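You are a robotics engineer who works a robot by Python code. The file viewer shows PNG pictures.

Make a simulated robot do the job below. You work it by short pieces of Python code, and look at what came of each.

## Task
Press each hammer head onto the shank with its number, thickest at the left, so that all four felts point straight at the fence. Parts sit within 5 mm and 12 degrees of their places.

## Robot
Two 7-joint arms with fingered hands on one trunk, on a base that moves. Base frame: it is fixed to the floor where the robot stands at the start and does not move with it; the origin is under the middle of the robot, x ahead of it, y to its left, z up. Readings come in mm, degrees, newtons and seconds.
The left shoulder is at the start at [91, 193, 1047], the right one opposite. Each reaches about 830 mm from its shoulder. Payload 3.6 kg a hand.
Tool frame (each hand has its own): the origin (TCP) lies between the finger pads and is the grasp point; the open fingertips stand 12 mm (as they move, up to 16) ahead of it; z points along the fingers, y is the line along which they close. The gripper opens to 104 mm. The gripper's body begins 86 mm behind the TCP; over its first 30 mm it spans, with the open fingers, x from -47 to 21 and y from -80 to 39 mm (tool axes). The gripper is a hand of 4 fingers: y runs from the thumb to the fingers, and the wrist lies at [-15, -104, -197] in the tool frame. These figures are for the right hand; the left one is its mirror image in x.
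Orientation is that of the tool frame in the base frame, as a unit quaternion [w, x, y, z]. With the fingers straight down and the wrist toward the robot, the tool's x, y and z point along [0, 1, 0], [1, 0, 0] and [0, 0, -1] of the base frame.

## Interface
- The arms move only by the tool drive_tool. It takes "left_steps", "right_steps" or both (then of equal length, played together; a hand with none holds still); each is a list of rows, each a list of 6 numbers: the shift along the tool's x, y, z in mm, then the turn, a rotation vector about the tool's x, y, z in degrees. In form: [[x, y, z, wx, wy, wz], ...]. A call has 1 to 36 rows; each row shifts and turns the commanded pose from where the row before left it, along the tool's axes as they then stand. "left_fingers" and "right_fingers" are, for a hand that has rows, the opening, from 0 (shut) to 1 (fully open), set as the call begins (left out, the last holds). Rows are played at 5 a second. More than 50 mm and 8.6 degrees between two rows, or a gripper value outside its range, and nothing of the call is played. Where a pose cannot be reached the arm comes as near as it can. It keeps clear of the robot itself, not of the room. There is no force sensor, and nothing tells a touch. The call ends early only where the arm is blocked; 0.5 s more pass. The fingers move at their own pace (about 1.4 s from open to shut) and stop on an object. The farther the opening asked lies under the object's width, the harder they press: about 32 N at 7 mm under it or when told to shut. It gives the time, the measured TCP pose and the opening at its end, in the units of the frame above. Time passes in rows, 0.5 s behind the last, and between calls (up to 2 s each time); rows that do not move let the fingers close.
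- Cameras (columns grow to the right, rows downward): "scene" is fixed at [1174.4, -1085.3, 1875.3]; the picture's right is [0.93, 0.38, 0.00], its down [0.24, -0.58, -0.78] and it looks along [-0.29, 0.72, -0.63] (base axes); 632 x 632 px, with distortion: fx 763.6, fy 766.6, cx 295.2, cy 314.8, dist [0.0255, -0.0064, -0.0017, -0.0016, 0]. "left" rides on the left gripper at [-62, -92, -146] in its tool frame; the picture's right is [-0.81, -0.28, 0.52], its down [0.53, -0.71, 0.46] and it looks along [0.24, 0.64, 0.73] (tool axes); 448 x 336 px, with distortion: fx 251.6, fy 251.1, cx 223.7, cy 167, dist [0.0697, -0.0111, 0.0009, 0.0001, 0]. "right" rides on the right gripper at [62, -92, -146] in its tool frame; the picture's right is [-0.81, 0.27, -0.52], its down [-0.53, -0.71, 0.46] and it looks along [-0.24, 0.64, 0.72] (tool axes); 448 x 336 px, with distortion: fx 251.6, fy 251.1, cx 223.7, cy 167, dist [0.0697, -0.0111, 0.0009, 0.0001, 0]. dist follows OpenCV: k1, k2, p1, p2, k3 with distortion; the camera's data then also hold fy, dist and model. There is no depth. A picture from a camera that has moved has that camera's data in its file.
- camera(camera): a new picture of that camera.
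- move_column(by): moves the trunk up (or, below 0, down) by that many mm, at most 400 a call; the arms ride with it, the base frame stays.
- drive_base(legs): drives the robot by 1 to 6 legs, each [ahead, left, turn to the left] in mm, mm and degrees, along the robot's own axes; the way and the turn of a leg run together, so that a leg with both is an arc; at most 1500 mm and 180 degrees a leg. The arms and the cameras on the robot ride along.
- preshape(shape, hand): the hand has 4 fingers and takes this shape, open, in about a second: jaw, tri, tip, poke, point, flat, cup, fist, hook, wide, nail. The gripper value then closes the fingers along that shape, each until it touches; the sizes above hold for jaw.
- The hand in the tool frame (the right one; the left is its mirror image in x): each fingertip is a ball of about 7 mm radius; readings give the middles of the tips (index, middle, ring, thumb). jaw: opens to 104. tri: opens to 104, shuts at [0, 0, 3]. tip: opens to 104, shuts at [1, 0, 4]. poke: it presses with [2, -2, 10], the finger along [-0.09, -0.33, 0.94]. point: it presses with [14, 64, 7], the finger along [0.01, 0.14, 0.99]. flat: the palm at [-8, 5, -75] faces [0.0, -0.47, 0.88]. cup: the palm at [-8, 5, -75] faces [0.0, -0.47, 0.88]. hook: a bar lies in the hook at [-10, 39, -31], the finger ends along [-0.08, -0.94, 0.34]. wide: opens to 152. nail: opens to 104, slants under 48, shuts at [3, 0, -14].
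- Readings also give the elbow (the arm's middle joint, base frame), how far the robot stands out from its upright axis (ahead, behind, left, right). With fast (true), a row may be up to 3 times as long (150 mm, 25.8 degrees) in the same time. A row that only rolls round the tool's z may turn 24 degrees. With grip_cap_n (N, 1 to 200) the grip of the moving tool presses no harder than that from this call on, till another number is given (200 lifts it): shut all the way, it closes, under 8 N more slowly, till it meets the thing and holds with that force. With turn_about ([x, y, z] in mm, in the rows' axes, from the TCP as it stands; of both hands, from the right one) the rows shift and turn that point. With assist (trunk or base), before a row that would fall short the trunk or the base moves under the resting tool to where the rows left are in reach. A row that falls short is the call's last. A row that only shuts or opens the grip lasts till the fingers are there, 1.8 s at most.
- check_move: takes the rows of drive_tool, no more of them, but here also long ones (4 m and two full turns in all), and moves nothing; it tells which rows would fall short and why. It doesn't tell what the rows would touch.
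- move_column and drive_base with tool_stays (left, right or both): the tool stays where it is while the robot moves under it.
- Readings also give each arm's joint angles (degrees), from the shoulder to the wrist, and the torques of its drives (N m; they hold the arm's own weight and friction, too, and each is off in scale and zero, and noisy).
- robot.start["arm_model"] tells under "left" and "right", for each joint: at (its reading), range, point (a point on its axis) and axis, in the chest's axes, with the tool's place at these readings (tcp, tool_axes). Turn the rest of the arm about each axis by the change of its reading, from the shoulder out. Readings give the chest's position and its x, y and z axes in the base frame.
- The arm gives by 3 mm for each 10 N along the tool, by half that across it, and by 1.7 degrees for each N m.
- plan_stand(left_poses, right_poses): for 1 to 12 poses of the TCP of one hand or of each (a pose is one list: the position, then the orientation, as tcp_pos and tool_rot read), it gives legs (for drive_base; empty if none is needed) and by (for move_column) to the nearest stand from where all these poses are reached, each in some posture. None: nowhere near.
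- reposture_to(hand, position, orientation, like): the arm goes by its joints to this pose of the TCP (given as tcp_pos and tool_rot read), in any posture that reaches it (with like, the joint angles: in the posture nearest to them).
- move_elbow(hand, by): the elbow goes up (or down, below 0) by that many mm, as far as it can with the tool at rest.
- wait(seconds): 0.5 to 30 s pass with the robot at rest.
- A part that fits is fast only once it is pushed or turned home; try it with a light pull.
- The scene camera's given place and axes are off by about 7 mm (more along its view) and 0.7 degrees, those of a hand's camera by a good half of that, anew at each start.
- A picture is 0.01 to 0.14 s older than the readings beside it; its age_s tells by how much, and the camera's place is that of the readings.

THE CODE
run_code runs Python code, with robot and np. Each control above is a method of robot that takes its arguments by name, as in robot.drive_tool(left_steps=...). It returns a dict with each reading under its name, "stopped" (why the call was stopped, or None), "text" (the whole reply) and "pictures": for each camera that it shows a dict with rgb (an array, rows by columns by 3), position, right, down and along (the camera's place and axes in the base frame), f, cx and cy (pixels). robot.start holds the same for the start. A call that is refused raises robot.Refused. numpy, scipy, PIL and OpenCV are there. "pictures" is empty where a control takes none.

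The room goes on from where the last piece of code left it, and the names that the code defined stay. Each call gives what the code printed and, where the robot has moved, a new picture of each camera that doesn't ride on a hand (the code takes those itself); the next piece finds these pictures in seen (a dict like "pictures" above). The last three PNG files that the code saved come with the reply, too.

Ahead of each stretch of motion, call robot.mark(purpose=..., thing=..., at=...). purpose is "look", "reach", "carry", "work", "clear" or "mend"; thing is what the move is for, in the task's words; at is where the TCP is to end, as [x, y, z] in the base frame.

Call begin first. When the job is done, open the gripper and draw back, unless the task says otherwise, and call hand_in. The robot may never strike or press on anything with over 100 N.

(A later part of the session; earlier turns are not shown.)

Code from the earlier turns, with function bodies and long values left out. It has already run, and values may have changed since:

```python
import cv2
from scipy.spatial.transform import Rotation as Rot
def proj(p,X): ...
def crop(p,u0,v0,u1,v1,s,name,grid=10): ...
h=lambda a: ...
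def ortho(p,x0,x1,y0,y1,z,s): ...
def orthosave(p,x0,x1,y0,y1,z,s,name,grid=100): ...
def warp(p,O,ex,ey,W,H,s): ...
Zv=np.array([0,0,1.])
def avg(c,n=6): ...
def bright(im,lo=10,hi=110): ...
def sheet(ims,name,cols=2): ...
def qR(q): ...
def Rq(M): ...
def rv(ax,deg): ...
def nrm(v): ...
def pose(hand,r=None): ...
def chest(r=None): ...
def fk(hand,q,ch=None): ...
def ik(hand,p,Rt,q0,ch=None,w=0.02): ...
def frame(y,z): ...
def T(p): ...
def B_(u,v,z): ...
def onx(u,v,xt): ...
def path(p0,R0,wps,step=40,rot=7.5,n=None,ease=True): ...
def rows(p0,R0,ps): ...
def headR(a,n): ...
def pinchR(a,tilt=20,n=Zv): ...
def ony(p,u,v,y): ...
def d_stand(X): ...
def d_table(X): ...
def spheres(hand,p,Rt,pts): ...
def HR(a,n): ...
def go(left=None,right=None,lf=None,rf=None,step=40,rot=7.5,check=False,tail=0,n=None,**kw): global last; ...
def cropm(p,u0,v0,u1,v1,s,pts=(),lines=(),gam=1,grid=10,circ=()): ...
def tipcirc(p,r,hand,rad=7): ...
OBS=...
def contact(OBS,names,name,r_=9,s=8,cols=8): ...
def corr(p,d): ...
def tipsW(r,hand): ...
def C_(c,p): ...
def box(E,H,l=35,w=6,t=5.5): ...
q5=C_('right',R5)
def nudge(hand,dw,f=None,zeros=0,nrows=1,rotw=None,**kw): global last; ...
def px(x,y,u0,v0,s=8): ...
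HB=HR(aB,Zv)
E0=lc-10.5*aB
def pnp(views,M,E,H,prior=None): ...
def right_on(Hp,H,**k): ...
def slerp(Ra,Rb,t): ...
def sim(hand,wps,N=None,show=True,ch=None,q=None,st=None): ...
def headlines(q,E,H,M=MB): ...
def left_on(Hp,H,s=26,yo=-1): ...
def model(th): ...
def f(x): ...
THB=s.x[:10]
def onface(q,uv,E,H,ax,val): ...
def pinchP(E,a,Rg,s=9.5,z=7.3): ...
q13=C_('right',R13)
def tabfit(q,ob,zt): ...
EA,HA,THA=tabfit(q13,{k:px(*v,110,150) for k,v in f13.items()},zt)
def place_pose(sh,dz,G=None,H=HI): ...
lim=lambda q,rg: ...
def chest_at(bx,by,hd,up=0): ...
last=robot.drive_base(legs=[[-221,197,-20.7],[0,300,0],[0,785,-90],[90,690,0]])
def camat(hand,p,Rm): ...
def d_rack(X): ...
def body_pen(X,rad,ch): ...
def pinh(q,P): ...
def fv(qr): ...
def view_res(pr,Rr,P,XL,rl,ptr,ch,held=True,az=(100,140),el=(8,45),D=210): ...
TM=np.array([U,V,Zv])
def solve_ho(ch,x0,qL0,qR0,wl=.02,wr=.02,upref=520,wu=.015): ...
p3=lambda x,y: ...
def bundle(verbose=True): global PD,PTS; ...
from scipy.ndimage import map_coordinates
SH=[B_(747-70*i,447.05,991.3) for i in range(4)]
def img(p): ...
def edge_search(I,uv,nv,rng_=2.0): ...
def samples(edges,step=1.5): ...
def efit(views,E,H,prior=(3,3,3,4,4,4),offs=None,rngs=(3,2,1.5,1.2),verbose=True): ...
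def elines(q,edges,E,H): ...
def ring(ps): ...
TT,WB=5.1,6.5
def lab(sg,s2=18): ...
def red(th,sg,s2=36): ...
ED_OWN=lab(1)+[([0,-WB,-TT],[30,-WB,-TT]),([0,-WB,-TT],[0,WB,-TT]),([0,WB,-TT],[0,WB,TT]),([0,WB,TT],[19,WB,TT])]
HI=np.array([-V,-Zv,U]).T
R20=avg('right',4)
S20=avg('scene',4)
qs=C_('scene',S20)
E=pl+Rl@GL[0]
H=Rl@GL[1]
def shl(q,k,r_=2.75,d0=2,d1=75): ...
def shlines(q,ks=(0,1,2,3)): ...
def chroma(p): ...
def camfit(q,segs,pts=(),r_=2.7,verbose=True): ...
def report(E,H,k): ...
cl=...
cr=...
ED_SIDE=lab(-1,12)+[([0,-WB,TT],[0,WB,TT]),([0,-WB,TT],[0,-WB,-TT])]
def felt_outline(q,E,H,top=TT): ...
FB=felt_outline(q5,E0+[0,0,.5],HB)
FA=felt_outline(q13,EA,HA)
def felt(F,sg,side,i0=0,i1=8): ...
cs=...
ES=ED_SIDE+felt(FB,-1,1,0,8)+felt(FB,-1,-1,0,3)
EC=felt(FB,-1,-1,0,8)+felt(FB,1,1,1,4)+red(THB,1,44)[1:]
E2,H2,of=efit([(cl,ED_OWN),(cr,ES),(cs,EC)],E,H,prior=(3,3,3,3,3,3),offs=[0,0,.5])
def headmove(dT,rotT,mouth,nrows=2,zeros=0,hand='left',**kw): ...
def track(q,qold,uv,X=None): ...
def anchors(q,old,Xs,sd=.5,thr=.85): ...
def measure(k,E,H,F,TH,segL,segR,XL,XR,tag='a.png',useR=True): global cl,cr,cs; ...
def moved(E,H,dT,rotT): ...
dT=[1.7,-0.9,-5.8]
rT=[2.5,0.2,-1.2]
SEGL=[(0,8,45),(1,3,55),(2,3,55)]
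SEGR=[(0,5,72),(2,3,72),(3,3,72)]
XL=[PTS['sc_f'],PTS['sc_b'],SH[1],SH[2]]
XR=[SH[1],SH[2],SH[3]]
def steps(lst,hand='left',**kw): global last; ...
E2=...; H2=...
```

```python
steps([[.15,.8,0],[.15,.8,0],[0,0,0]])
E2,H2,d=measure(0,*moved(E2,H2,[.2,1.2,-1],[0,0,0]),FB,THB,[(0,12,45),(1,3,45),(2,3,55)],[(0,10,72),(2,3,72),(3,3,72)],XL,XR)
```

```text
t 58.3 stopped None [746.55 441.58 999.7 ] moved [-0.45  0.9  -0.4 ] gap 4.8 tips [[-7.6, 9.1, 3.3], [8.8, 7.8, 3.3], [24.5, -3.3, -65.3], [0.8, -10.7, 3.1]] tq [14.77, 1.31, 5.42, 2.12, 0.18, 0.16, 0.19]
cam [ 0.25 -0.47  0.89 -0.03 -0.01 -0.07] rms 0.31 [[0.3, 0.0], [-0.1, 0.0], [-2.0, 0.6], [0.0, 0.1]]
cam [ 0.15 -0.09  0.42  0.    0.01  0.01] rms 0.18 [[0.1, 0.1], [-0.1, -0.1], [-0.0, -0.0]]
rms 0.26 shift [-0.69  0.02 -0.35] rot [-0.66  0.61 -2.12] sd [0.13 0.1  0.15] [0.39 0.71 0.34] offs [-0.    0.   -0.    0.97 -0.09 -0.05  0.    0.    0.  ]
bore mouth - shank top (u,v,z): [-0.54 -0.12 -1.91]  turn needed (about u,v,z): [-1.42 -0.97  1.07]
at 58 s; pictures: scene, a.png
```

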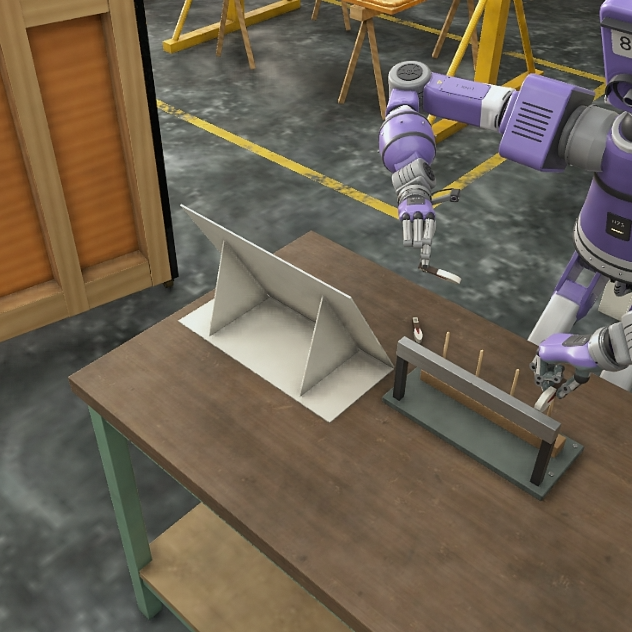

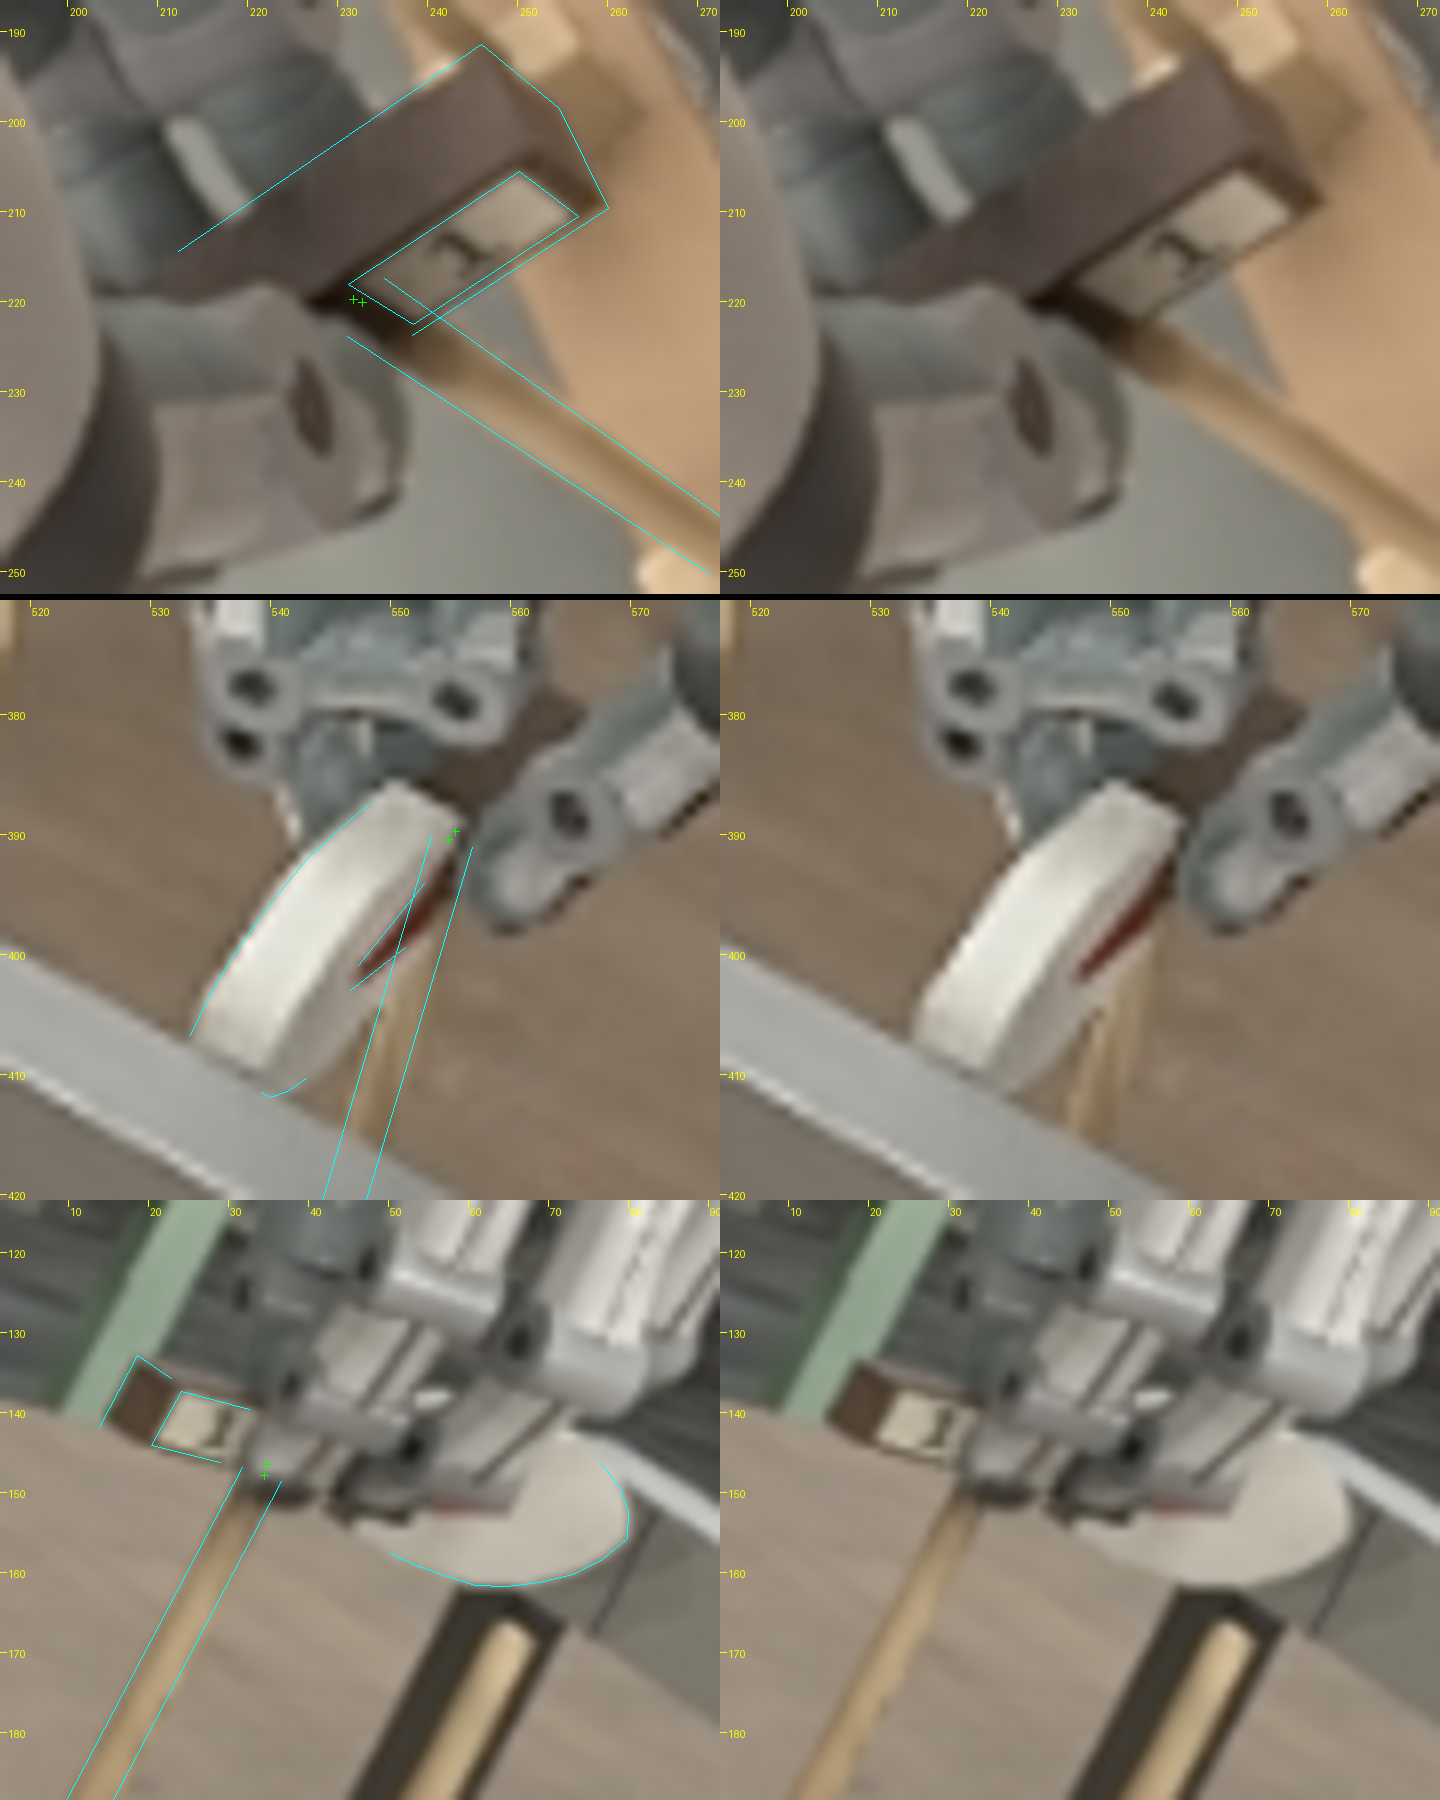

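```python
steps([[.2,0,-1.5],[.1,0,-1.5],[0,0,-2],[0,0,0]],grip_cap_n=28)
SL=[(0,18,45),(2,3,55),(3,3,55)]; SR=[(0,14,72),(2,3,72),(3,3,72)]; XL=[PTS['sc_f'],PTS['sc_b'],SH[2]]
E2,H2,d=measure(0,*moved(E2,H2,[0,0,-2.5],[0,0,0]),FB,THB,SL,SR,XL,XR)
```

```text
t 59.2 stopped None [747.7  443.63 997.3 ] moved [ 1.15  2.04 -2.4 ] gap 5.0 tips [[-6.3, 8.7, 3.6], [11.6, 7.7, 2.3], [24.5, -3.3, -65.3], [0.1, -10.6, 2.5]] tq [12.56, 1.13, 3.79, 0.9, -0.73, 0.08, 0.09]
cam [-0.01 -0.21  0.04  0.01  0.01 -0.01] rms 0.30 [[0.2, -0.3], [0.2, -0.1], [0.2, -0.3]]
cam [0.99 0.23 0.71 0.01 0.03 0.  ] rms 0.15 [[-0.1, -0.1], [-0.1, -0.1], [-0.3, -0.0]]
rms 0.28 shift [ 0.07 -0.89 -0.3 ] rot [-0.47 -3.22  2.  ] sd [0.14 0.12 0.17] [0.47 0.95 0.36] offs [-0.   -0.    0.    0.8   0.01  0.03  0.    0.   -0.  ]
bore mouth - shank top (u,v,z): [-0.89  0.03 -3.5 ]  turn needed (about u,v,z): [-3.45 -1.38 -2.14]
at 59 s; pictures: scene, a.png
```

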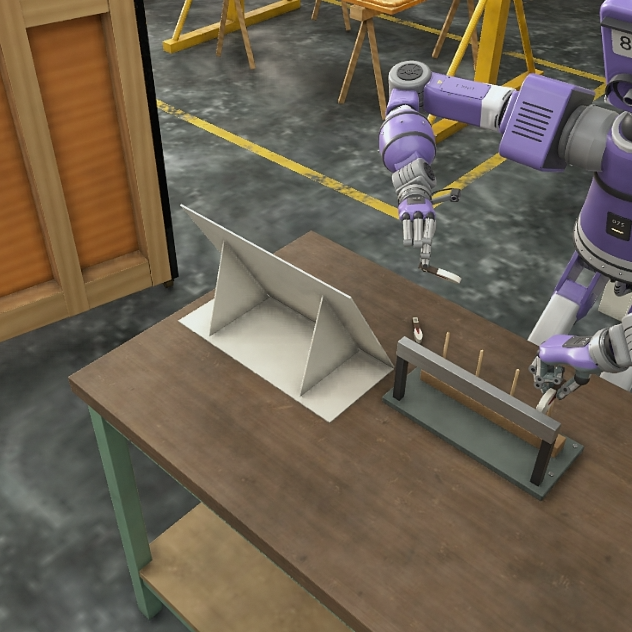

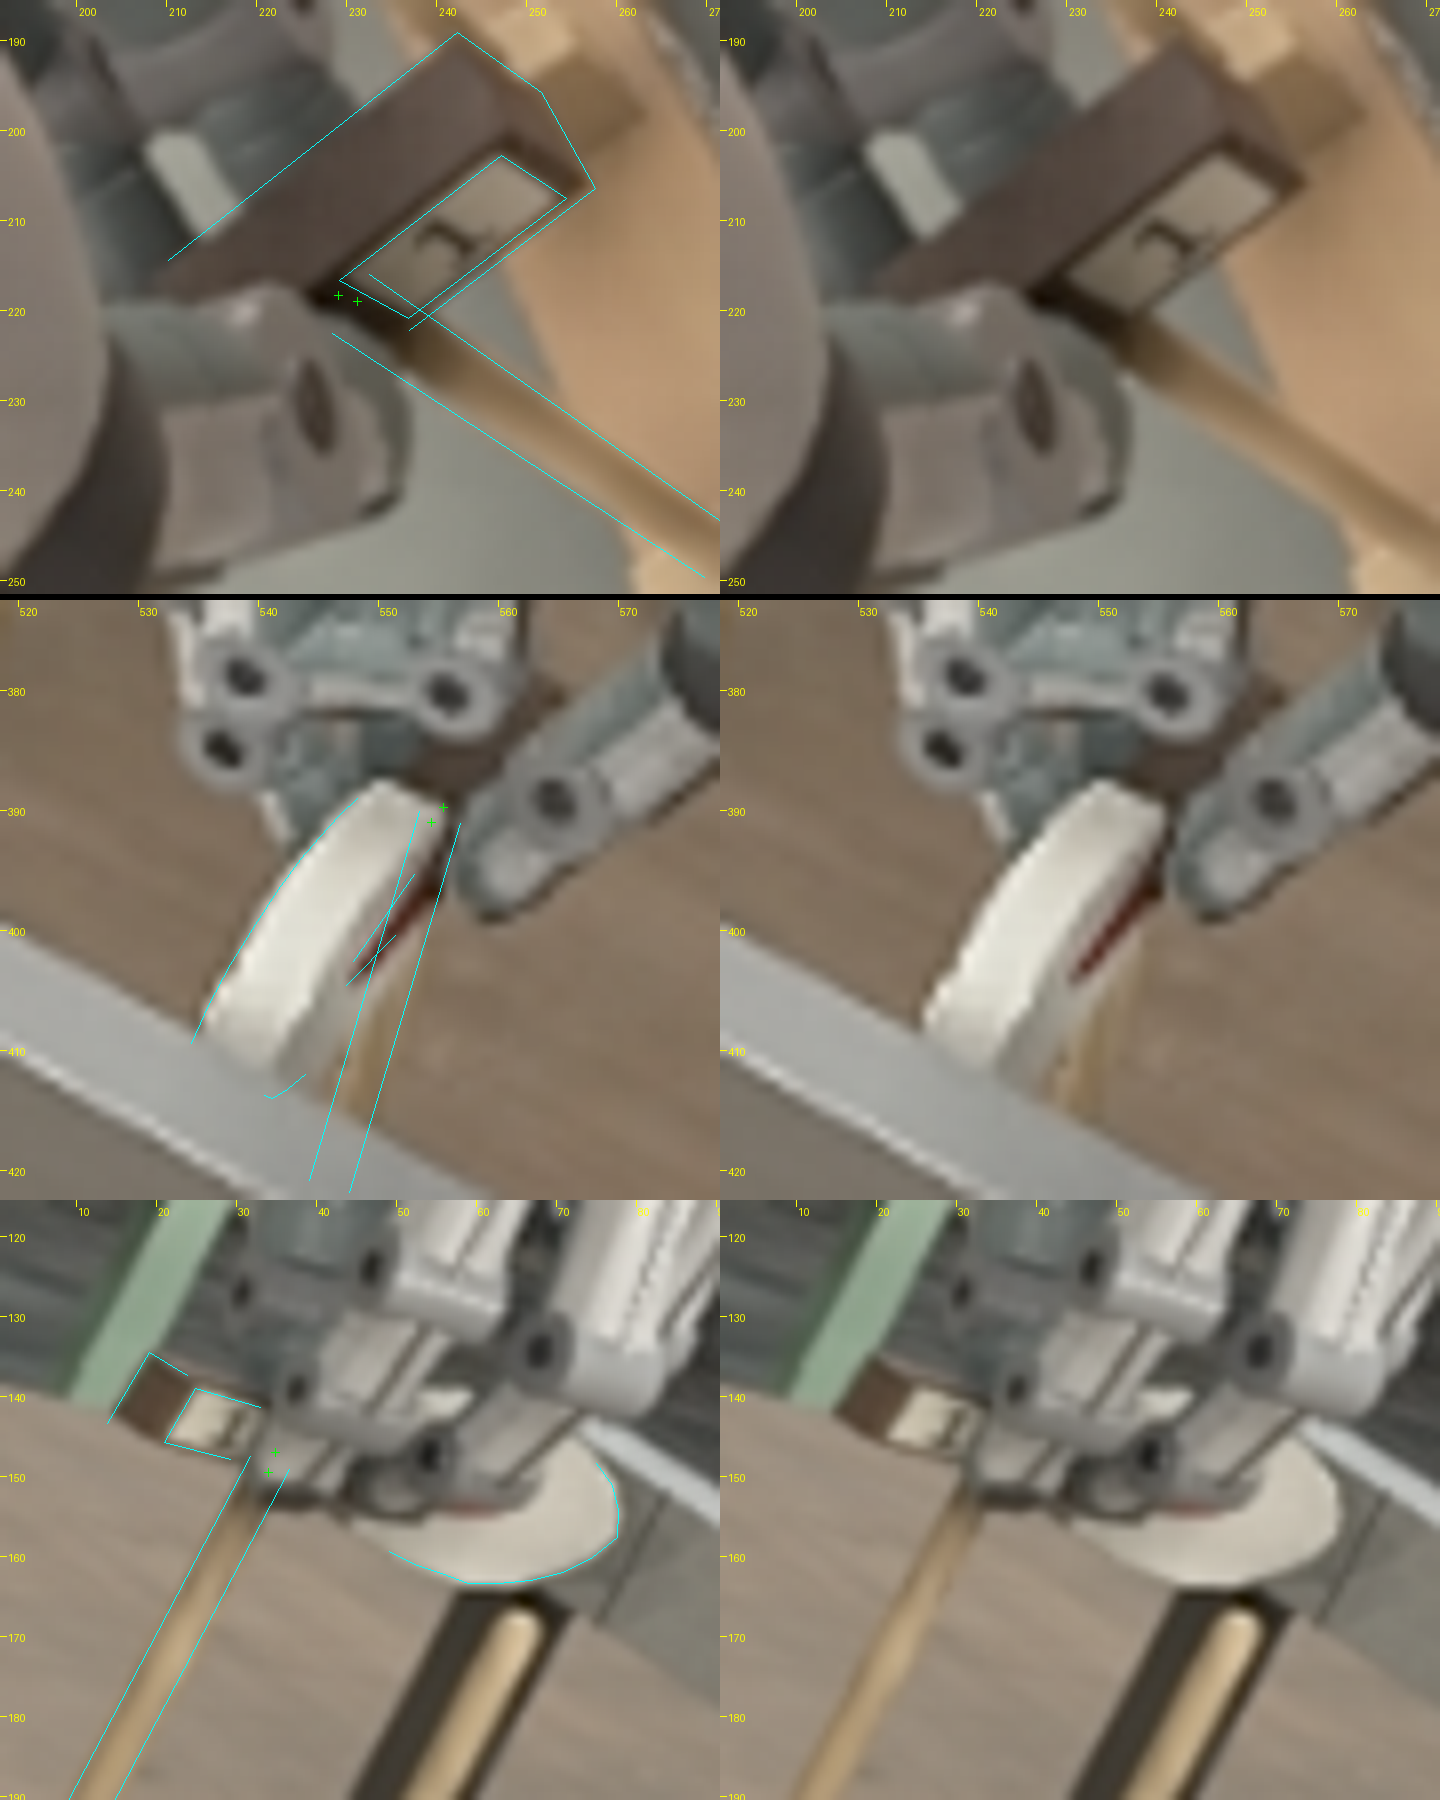

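```python
dT=[0.3,0,-5]; rT=[-3.5,-1.2,-1.0]
headmove(dT,rT,E2+H2@[22,WB,0],nrows=3,zeros=1)
E2,H2,d=measure(0,*moved(E2,H2,[0,0,-2.5],[-1.5,-.5,0]),FB,THB,SL,SR,XL,XR)
```

```text
t 60.3 stopped None left [1228.5, -112.5, 994.9] gap 5.0 tips [[-6.3, 8.7, 3.6], [11.6, 7.7, 2.3], [24.5, -3.3, -65.3], [0.9, -11.4, 1.3]] tq [10.7, 1.04, 2.89, 0.32, -1.0, -0.07, 0.01]
cam [-0.11 -0.93 -0.98  0.02 -0.05  0.02] rms 0.26 [[-0.3, 0.0], [-0.2, -0.1]]
cam [0.77 0.15 0.91 0.   0.05 0.01] rms 0.17 [[-0.1, -0.3], [-0.1, 0.0], [0.0, 0.1]]
rms 0.27 shift [ 0.11 -0.65  0.21] rot [ 1.74  3.19 -0.33] sd [0.14 0.09 0.16] [0.44 0.78 0.38] offs [ 0.    0.   -0.    1.04 -0.31 -0.25 -0.   -0.    0.  ]
bore mouth - shank top (u,v,z): [-0.46 -0.13 -5.37]  turn needed (about u,v,z): [-1.62  0.79  1.08]
at 60 s; pictures: scene, a.png
```

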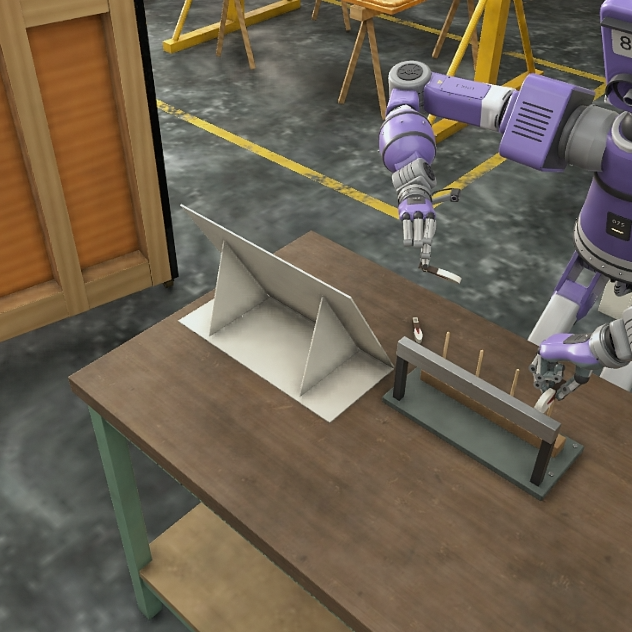

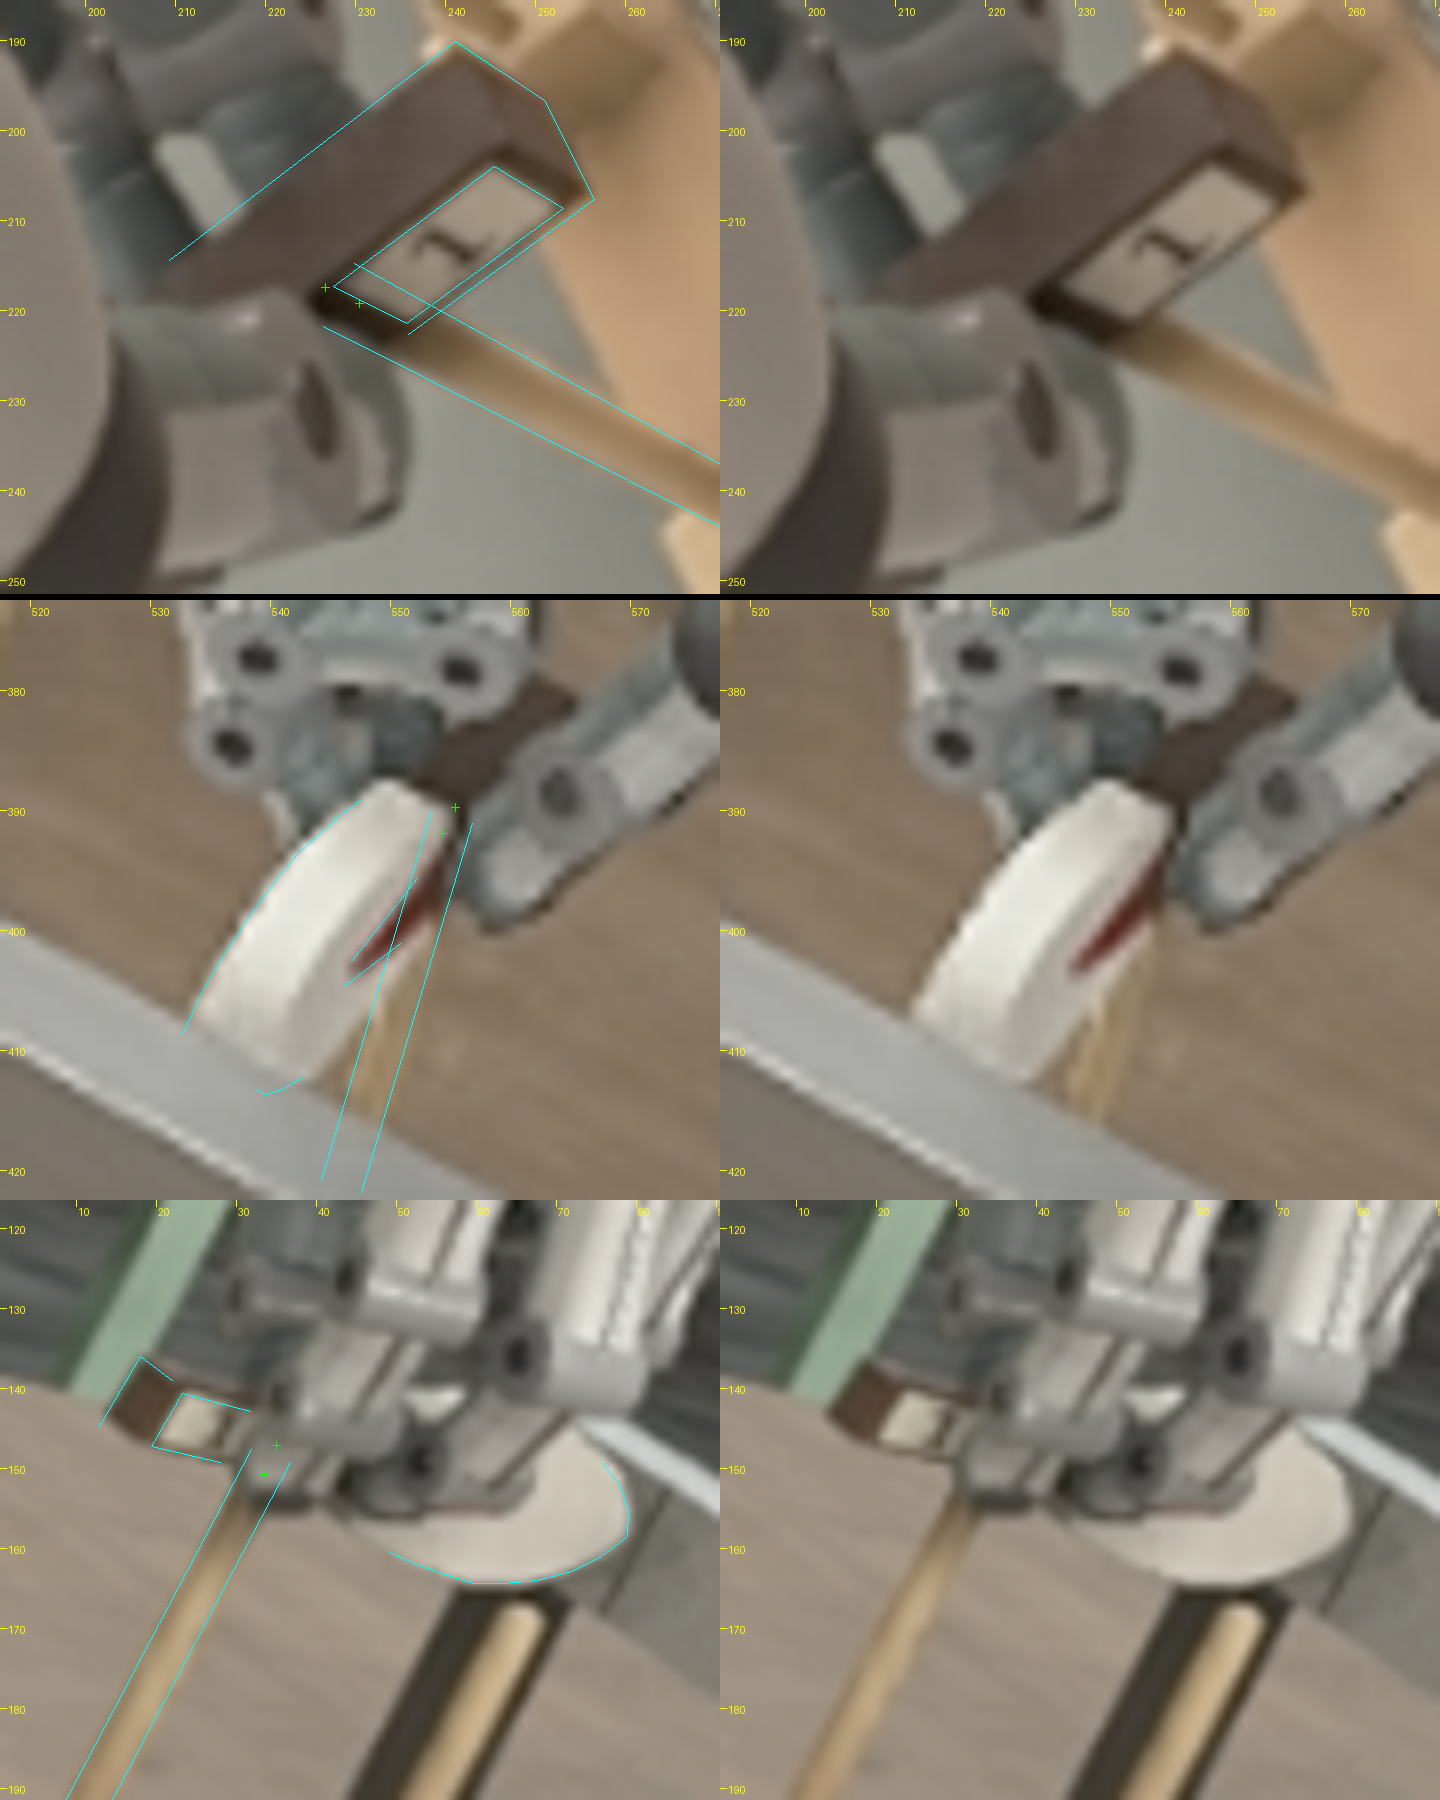

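```python
dT=[0.2,0,-11]; rT=[-3.0,0,0]
headmove(dT,rT,E2+H2@[22,WB,0],nrows=5,zeros=1)
E2,H2,d=measure(0,*moved(E2,H2,[0,0,-3.8],[-.5,0,0]),FB,THB,[(0,24,45),(2,3,55),(3,3,55)],[(0,20,72),(2,3,72),(3,3,72)],XL,XR)
```

```text
t 61.9 stopped None left [1228.2, -113.6, 987.8] gap 4.5 tips [[-7.4, 6.8, 3.5], [6.5, 7.9, 2.5], [24.5, -3.3, -65.3], [0.2, -10.7, 2.1]] tq [5.84, 1.92, -0.47, -0.54, -1.48, -1.18, 0.11]
cam [ 0.04 -0.85 -0.09  0.06  0.02 -0.01] rms 0.25 [[0.2, -0.4], [0.2, -0.2]]
cam [ 0.74  0.17  1.13 -0.    0.04  0.01] rms 0.18 [[0.2, -0.0], [0.1, 0.1]]
rms 0.23 shift [0.28 0.68 0.6 ] rot [0.21 2.1  3.42] sd [0.13 0.1  0.14] [0.43 0.76 0.37] offs [ 0.    0.   -0.    0.52 -0.1  -0.07 -0.   -0.    0.  ]
bore mouth - shank top (u,v,z): [ 0.19 -0.02 -9.83]  turn needed (about u,v,z): [-4.55  1.01  3.16]
at 62 s; pictures: scene, a.png
```

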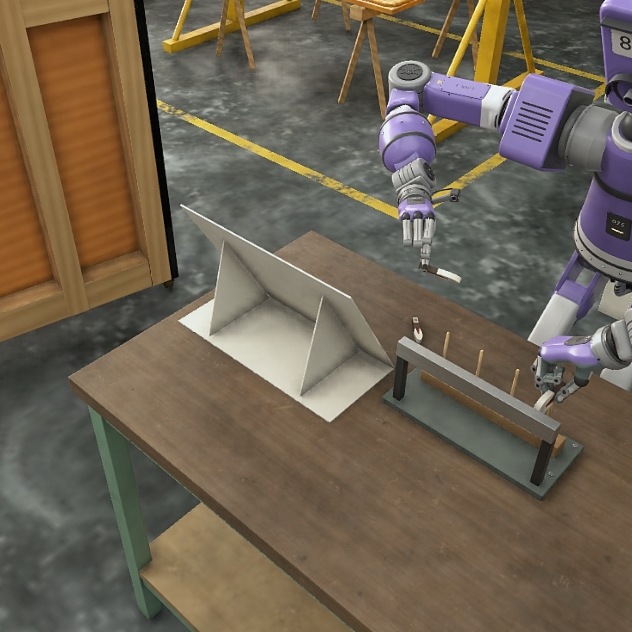

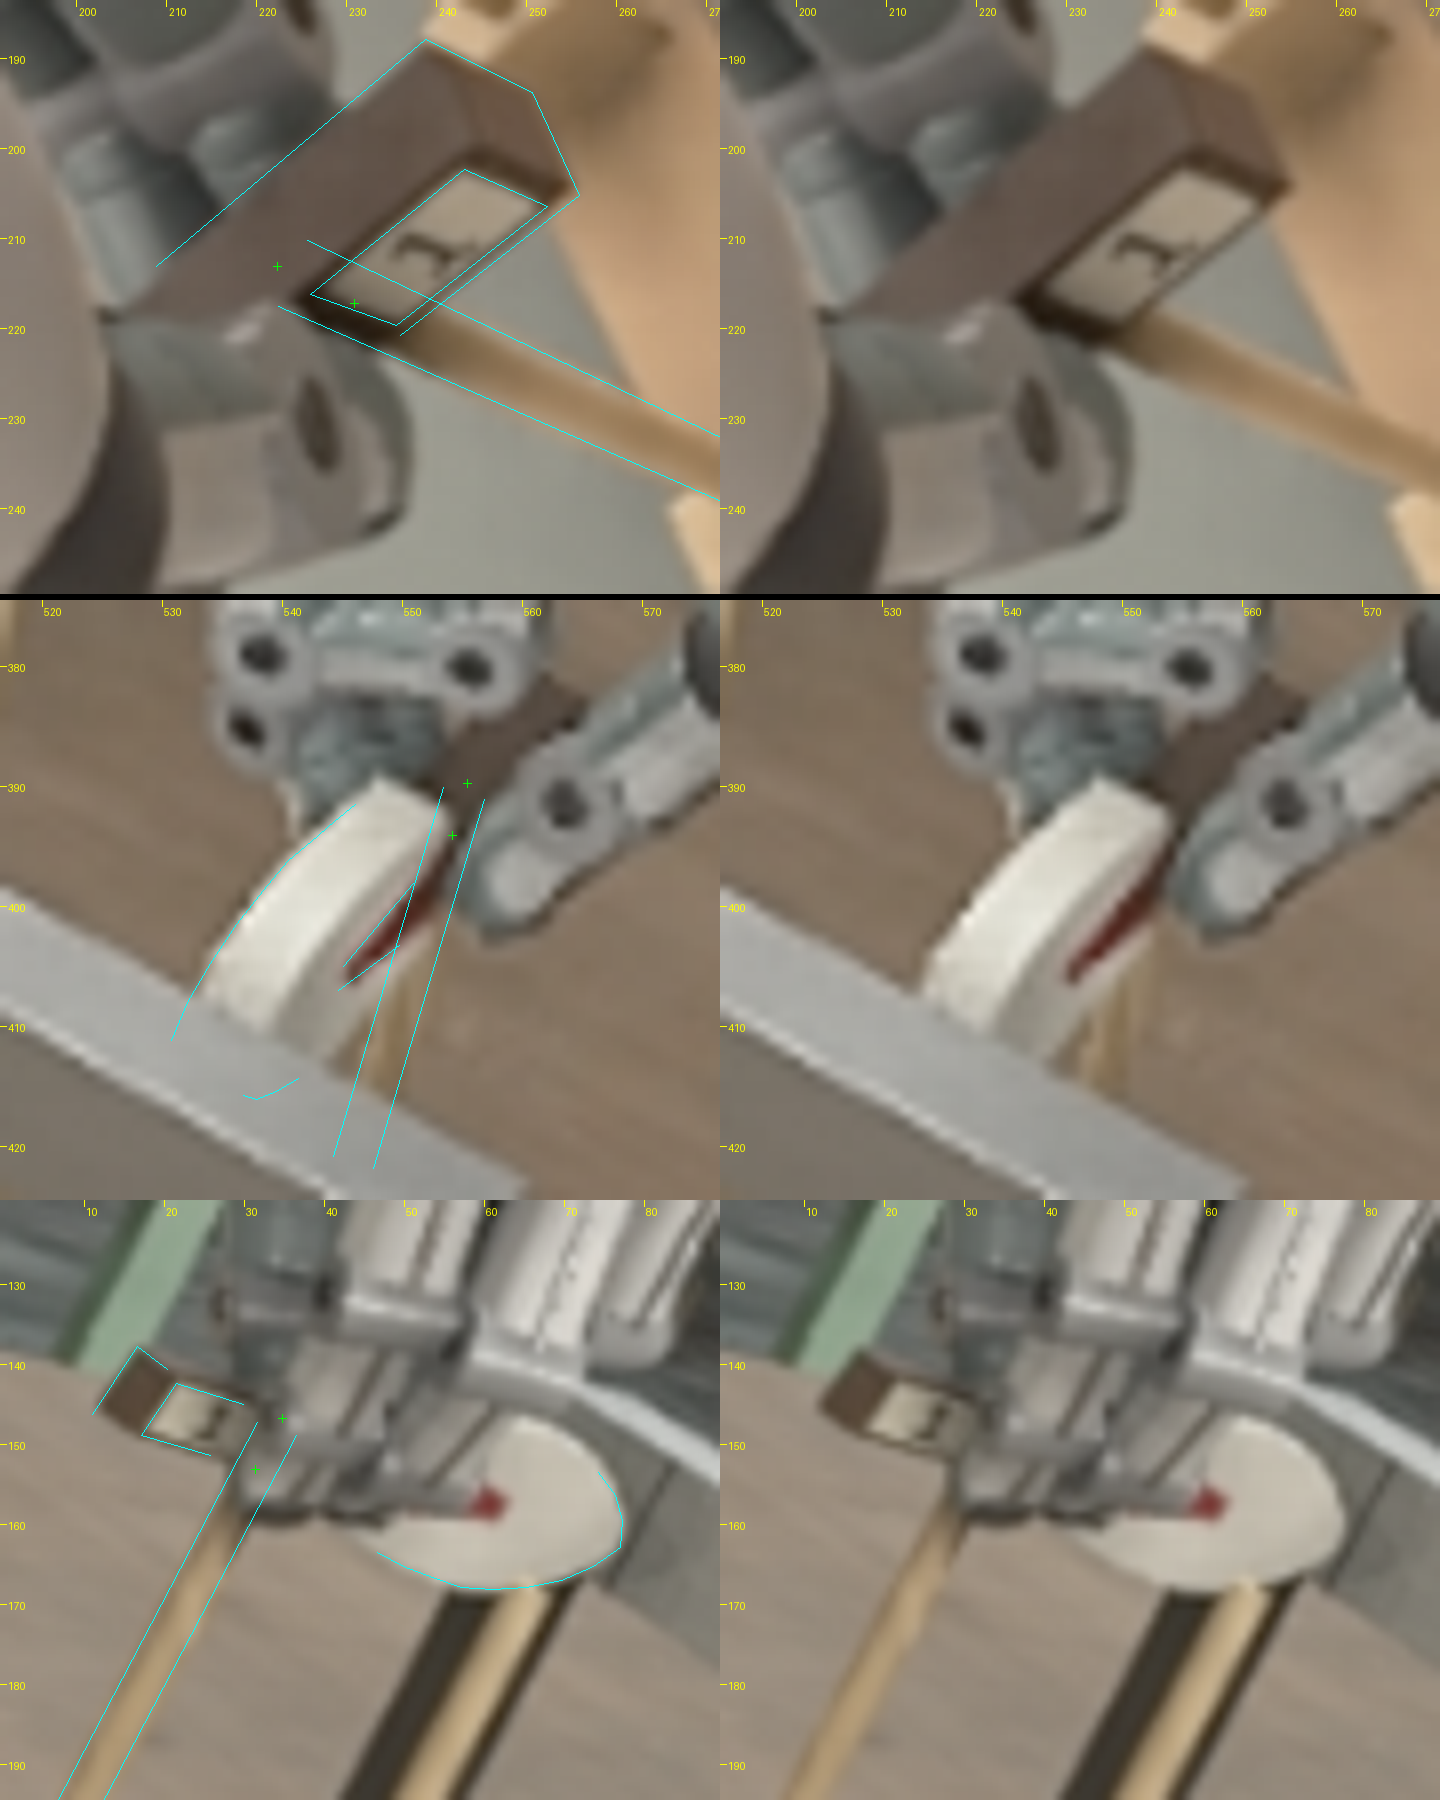

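```python
dT=[0,0,-4]; rT=[-1.5,0,2.0]
headmove(dT,rT,E2+H2@[22,WB,0],nrows=2,zeros=1)
E2,H2,d=measure(0,*moved(E2,H2,[0,0,-.7],[0,0,1]),FB,THB,[(0,24,45),(2,3,55),(3,3,55)],[(0,20,72),(2,3,72),(3,3,72)],XL,XR[1:])
```

```text
t 62.7 stopped None left [1229.7, -110.1, 975.0] gap 3.2 tips [[-6.9, 6.1, 3.6], [7.3, 2.6, -0.1], [24.5, -3.3, -65.3], [2.0, -3.7, 1.0]] tq [14.12, 1.78, 6.43, 1.05, -0.74, 1.38, -0.04]
cam [ 0.05 -1.21 -0.04  0.05 -0.01 -0.02] rms 0.23 [[0.0, -0.3], [-0.2, -0.1], [0.0, 0.2]]
cam [1.06 0.16 0.64 0.   0.02 0.01] rms 0.15 [[-0.1, -0.3], [-0.3, 0.0]]
rms 0.29 shift [-0.19 -1.05  0.16] rot [-5.51 -3.78 -6.65] sd [0.14 0.09 0.15] [0.46 0.89 0.35] offs [-0.   -0.    0.   -0.01  0.11  0.13  0.    0.   -0.  ]
bore mouth - shank top (u,v,z): [-0.29 -0.67 -9.46]  turn needed (about u,v,z): [ 2.02 -4.5  -1.78]
at 63 s; pictures: scene, a.png
```

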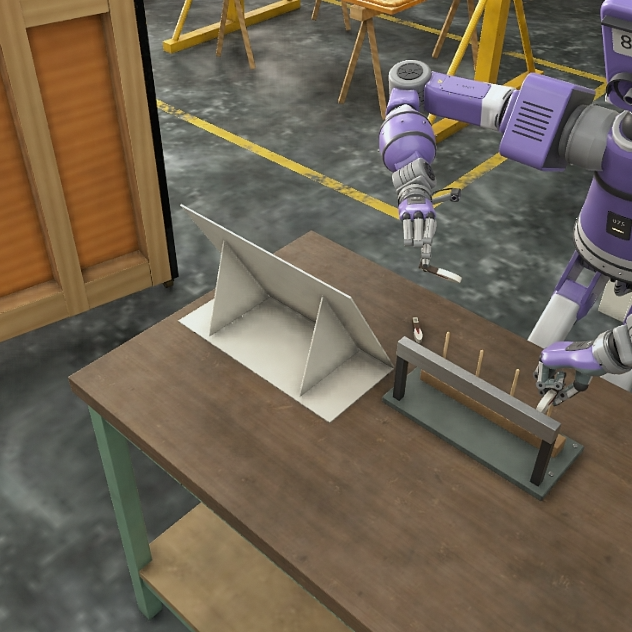

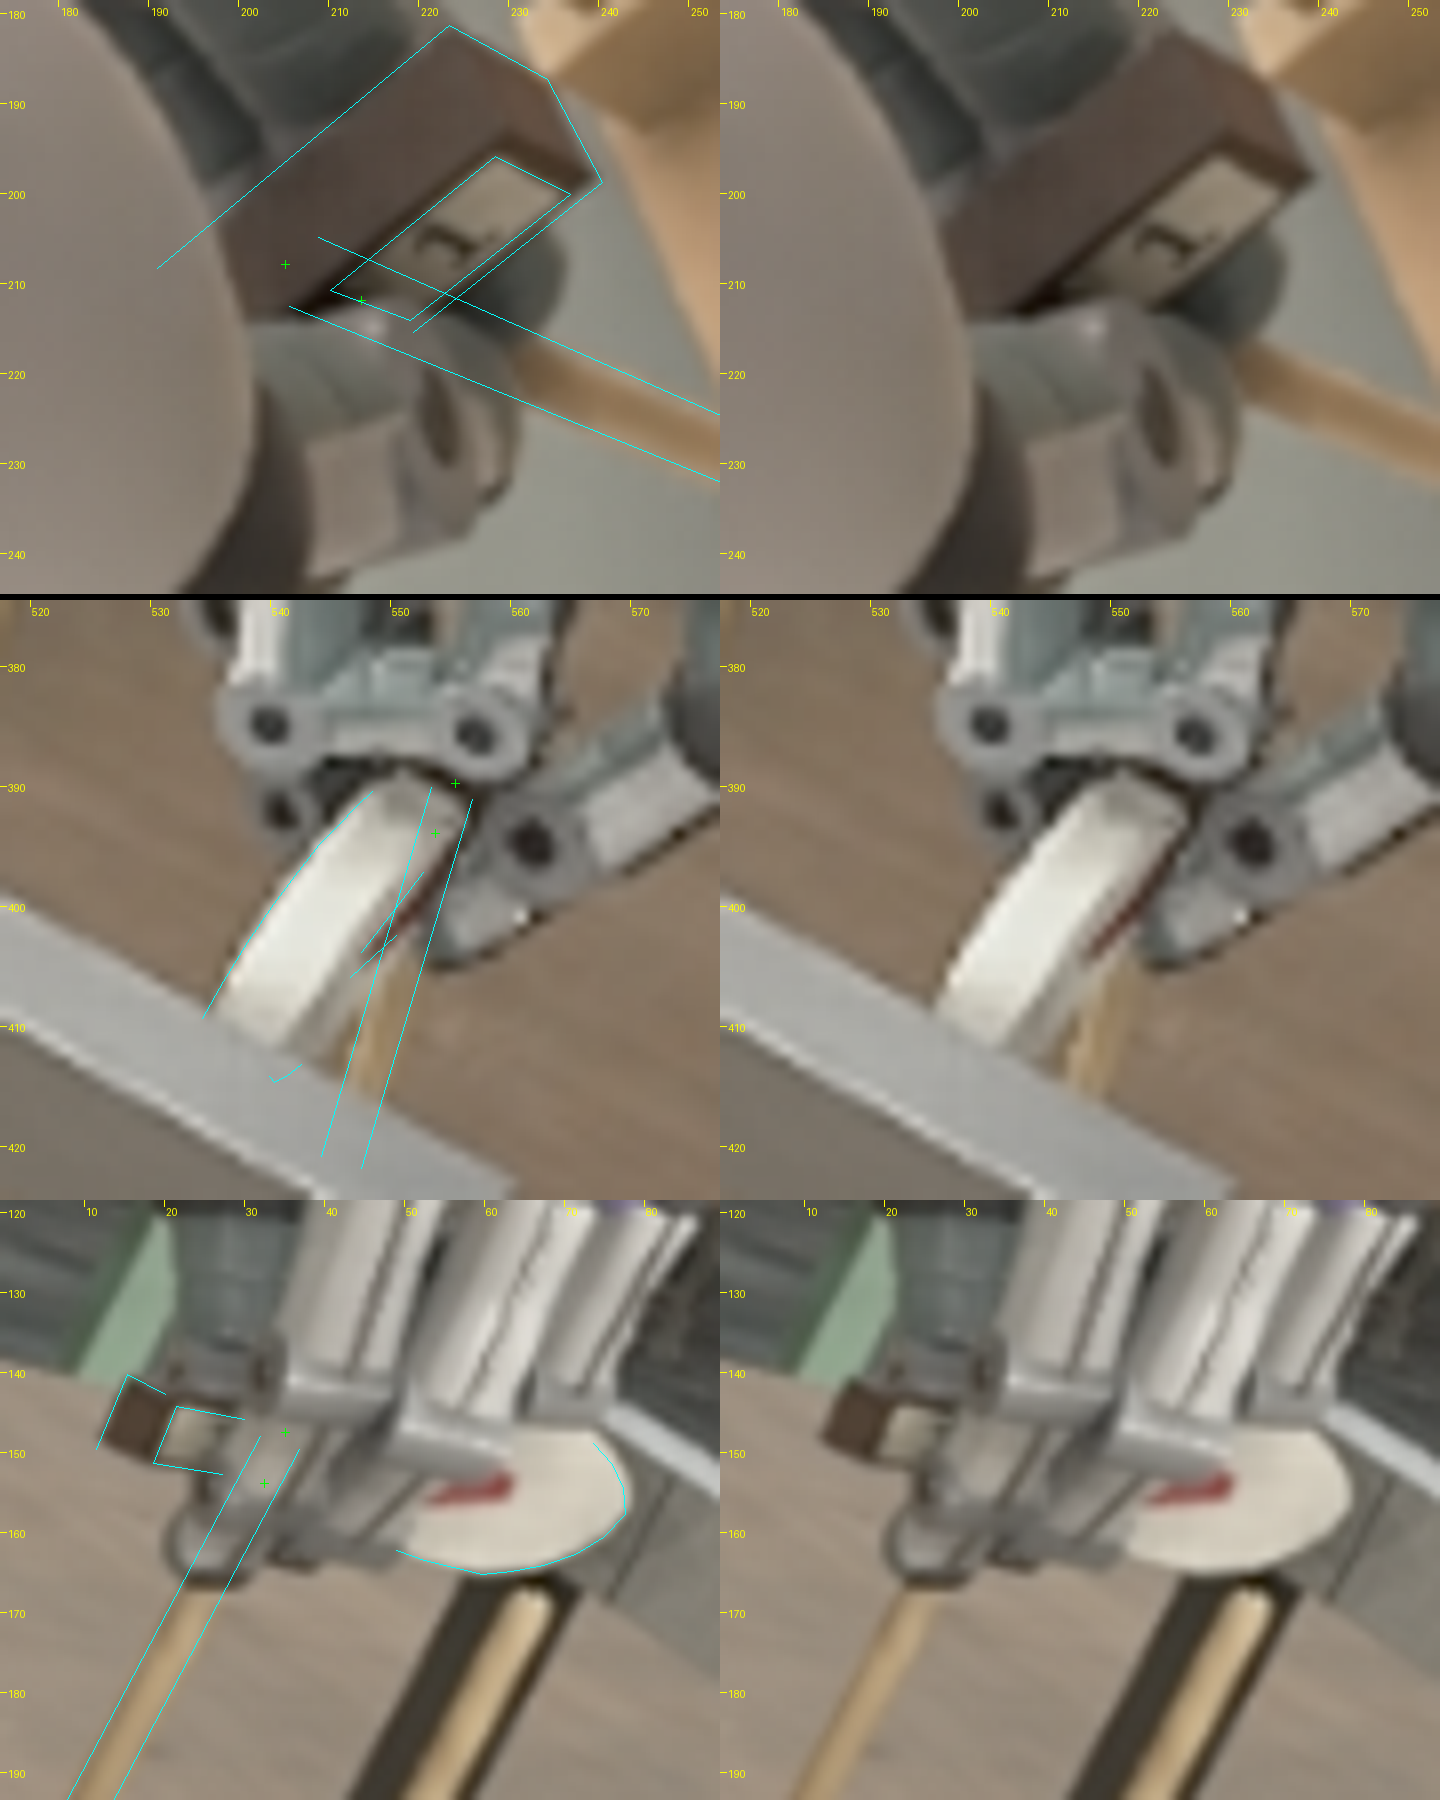

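```python
p0,R0=pose('left')
robot.mark(purpose="clear",thing="hammer head 1",at=(p0+[0,0,60]).tolist())
last=robot.drive_tool(left_steps=[[0.]*6],left_fingers=0.34); print(last['left_finger_gap'],last['left_fingertips'])
p0,R0=pose('left')
go(left=[(p0+[0,0,30],R0),(p0+[0,0,60],R0)],step=22)
Lp=avg('left',4);Rp=avg('right',4);Sp=avg('scene',4); ql=C_('left',Lp); qr=C_('right',Rp)
cr=camfit(qr,[(0,20,72),(2,3,72),(3,3,72)],anchors(qr,cr,XR[1:])); cs=dict(cs,rgb=Sp['rgb'],f32=Sp['f32'])
ES=lab(-1)+red(THB,-1)+ED_SIDE[-2:]+felt(FB,-1,1,0,8)+felt(FB,-1,-1,0,8); EC=felt(FB,-1,-1,2,8)+red(THB,1,40)[1:]
E3,H3,of=efit([(cr,ES),(cs,EC)],SH[0]-HI@[22,WB,0]-9.5*Zv,HI,prior=(1,1,2,3,3,3),offs=[0,.5]); report(E3,H3,0); ON1=(E3,H3)
sheet([cropm(Rp,0,125,90,190,9,lines=elines(cr,ES,E3,H3)+shlines(cr,[0]),gam=.7),cropm(Sp,515,365,580,420,11,lines=elines(cs,EC,E3,H3),gam=.8),cropm(Rp,0,125,90,190,9,gam=.7),cropm(Lp,205,195,295,260,9,gam=.7)],'a.png')
```

```text
36.4 [[-7.8, 24.6, 4.8], [7.5, 24.7, 3.7], [25.1, -6.8, -56.1], [0.5, -25.6, 3.5]]
t 65.4 rows 4 stopped None
left [1230.4 -113.3 1031.8] err [ 0.6 -0.2 -1.1] [ 0.06 -0.1   0.  ] gap 36.3 q [98.4, 34.9, -44.3, 77.7, 93.9, -92.0, -57.3] tips [[-7.8, 24.6, 4.8], [9.1, 24.1, 3.3], [25.2, -6.9, -55.3], [0.5, -25.6, 3.5]]
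cam [ 1.41  1.03  0.45 -0.02  0.03 -0.  ] rms 0.18 [[0.2, 0.1], [-0.1, 0.0]]
rms 0.25 shift [-0.21 -0.37 -0.79] rot [-7.65 -1.63 -2.95] sd [0.43 0.57 0.2 ] [0.53 1.34 0.46] offs [-0.   -0.   -0.   -0.02  0.14  0.15]
bore mouth - shank top (u,v,z): [-1.65 -0.14 -9.07]  turn needed (about u,v,z): [ 2.95 -7.65 -1.63]
at 65 s; pictures: scene, a.png
```

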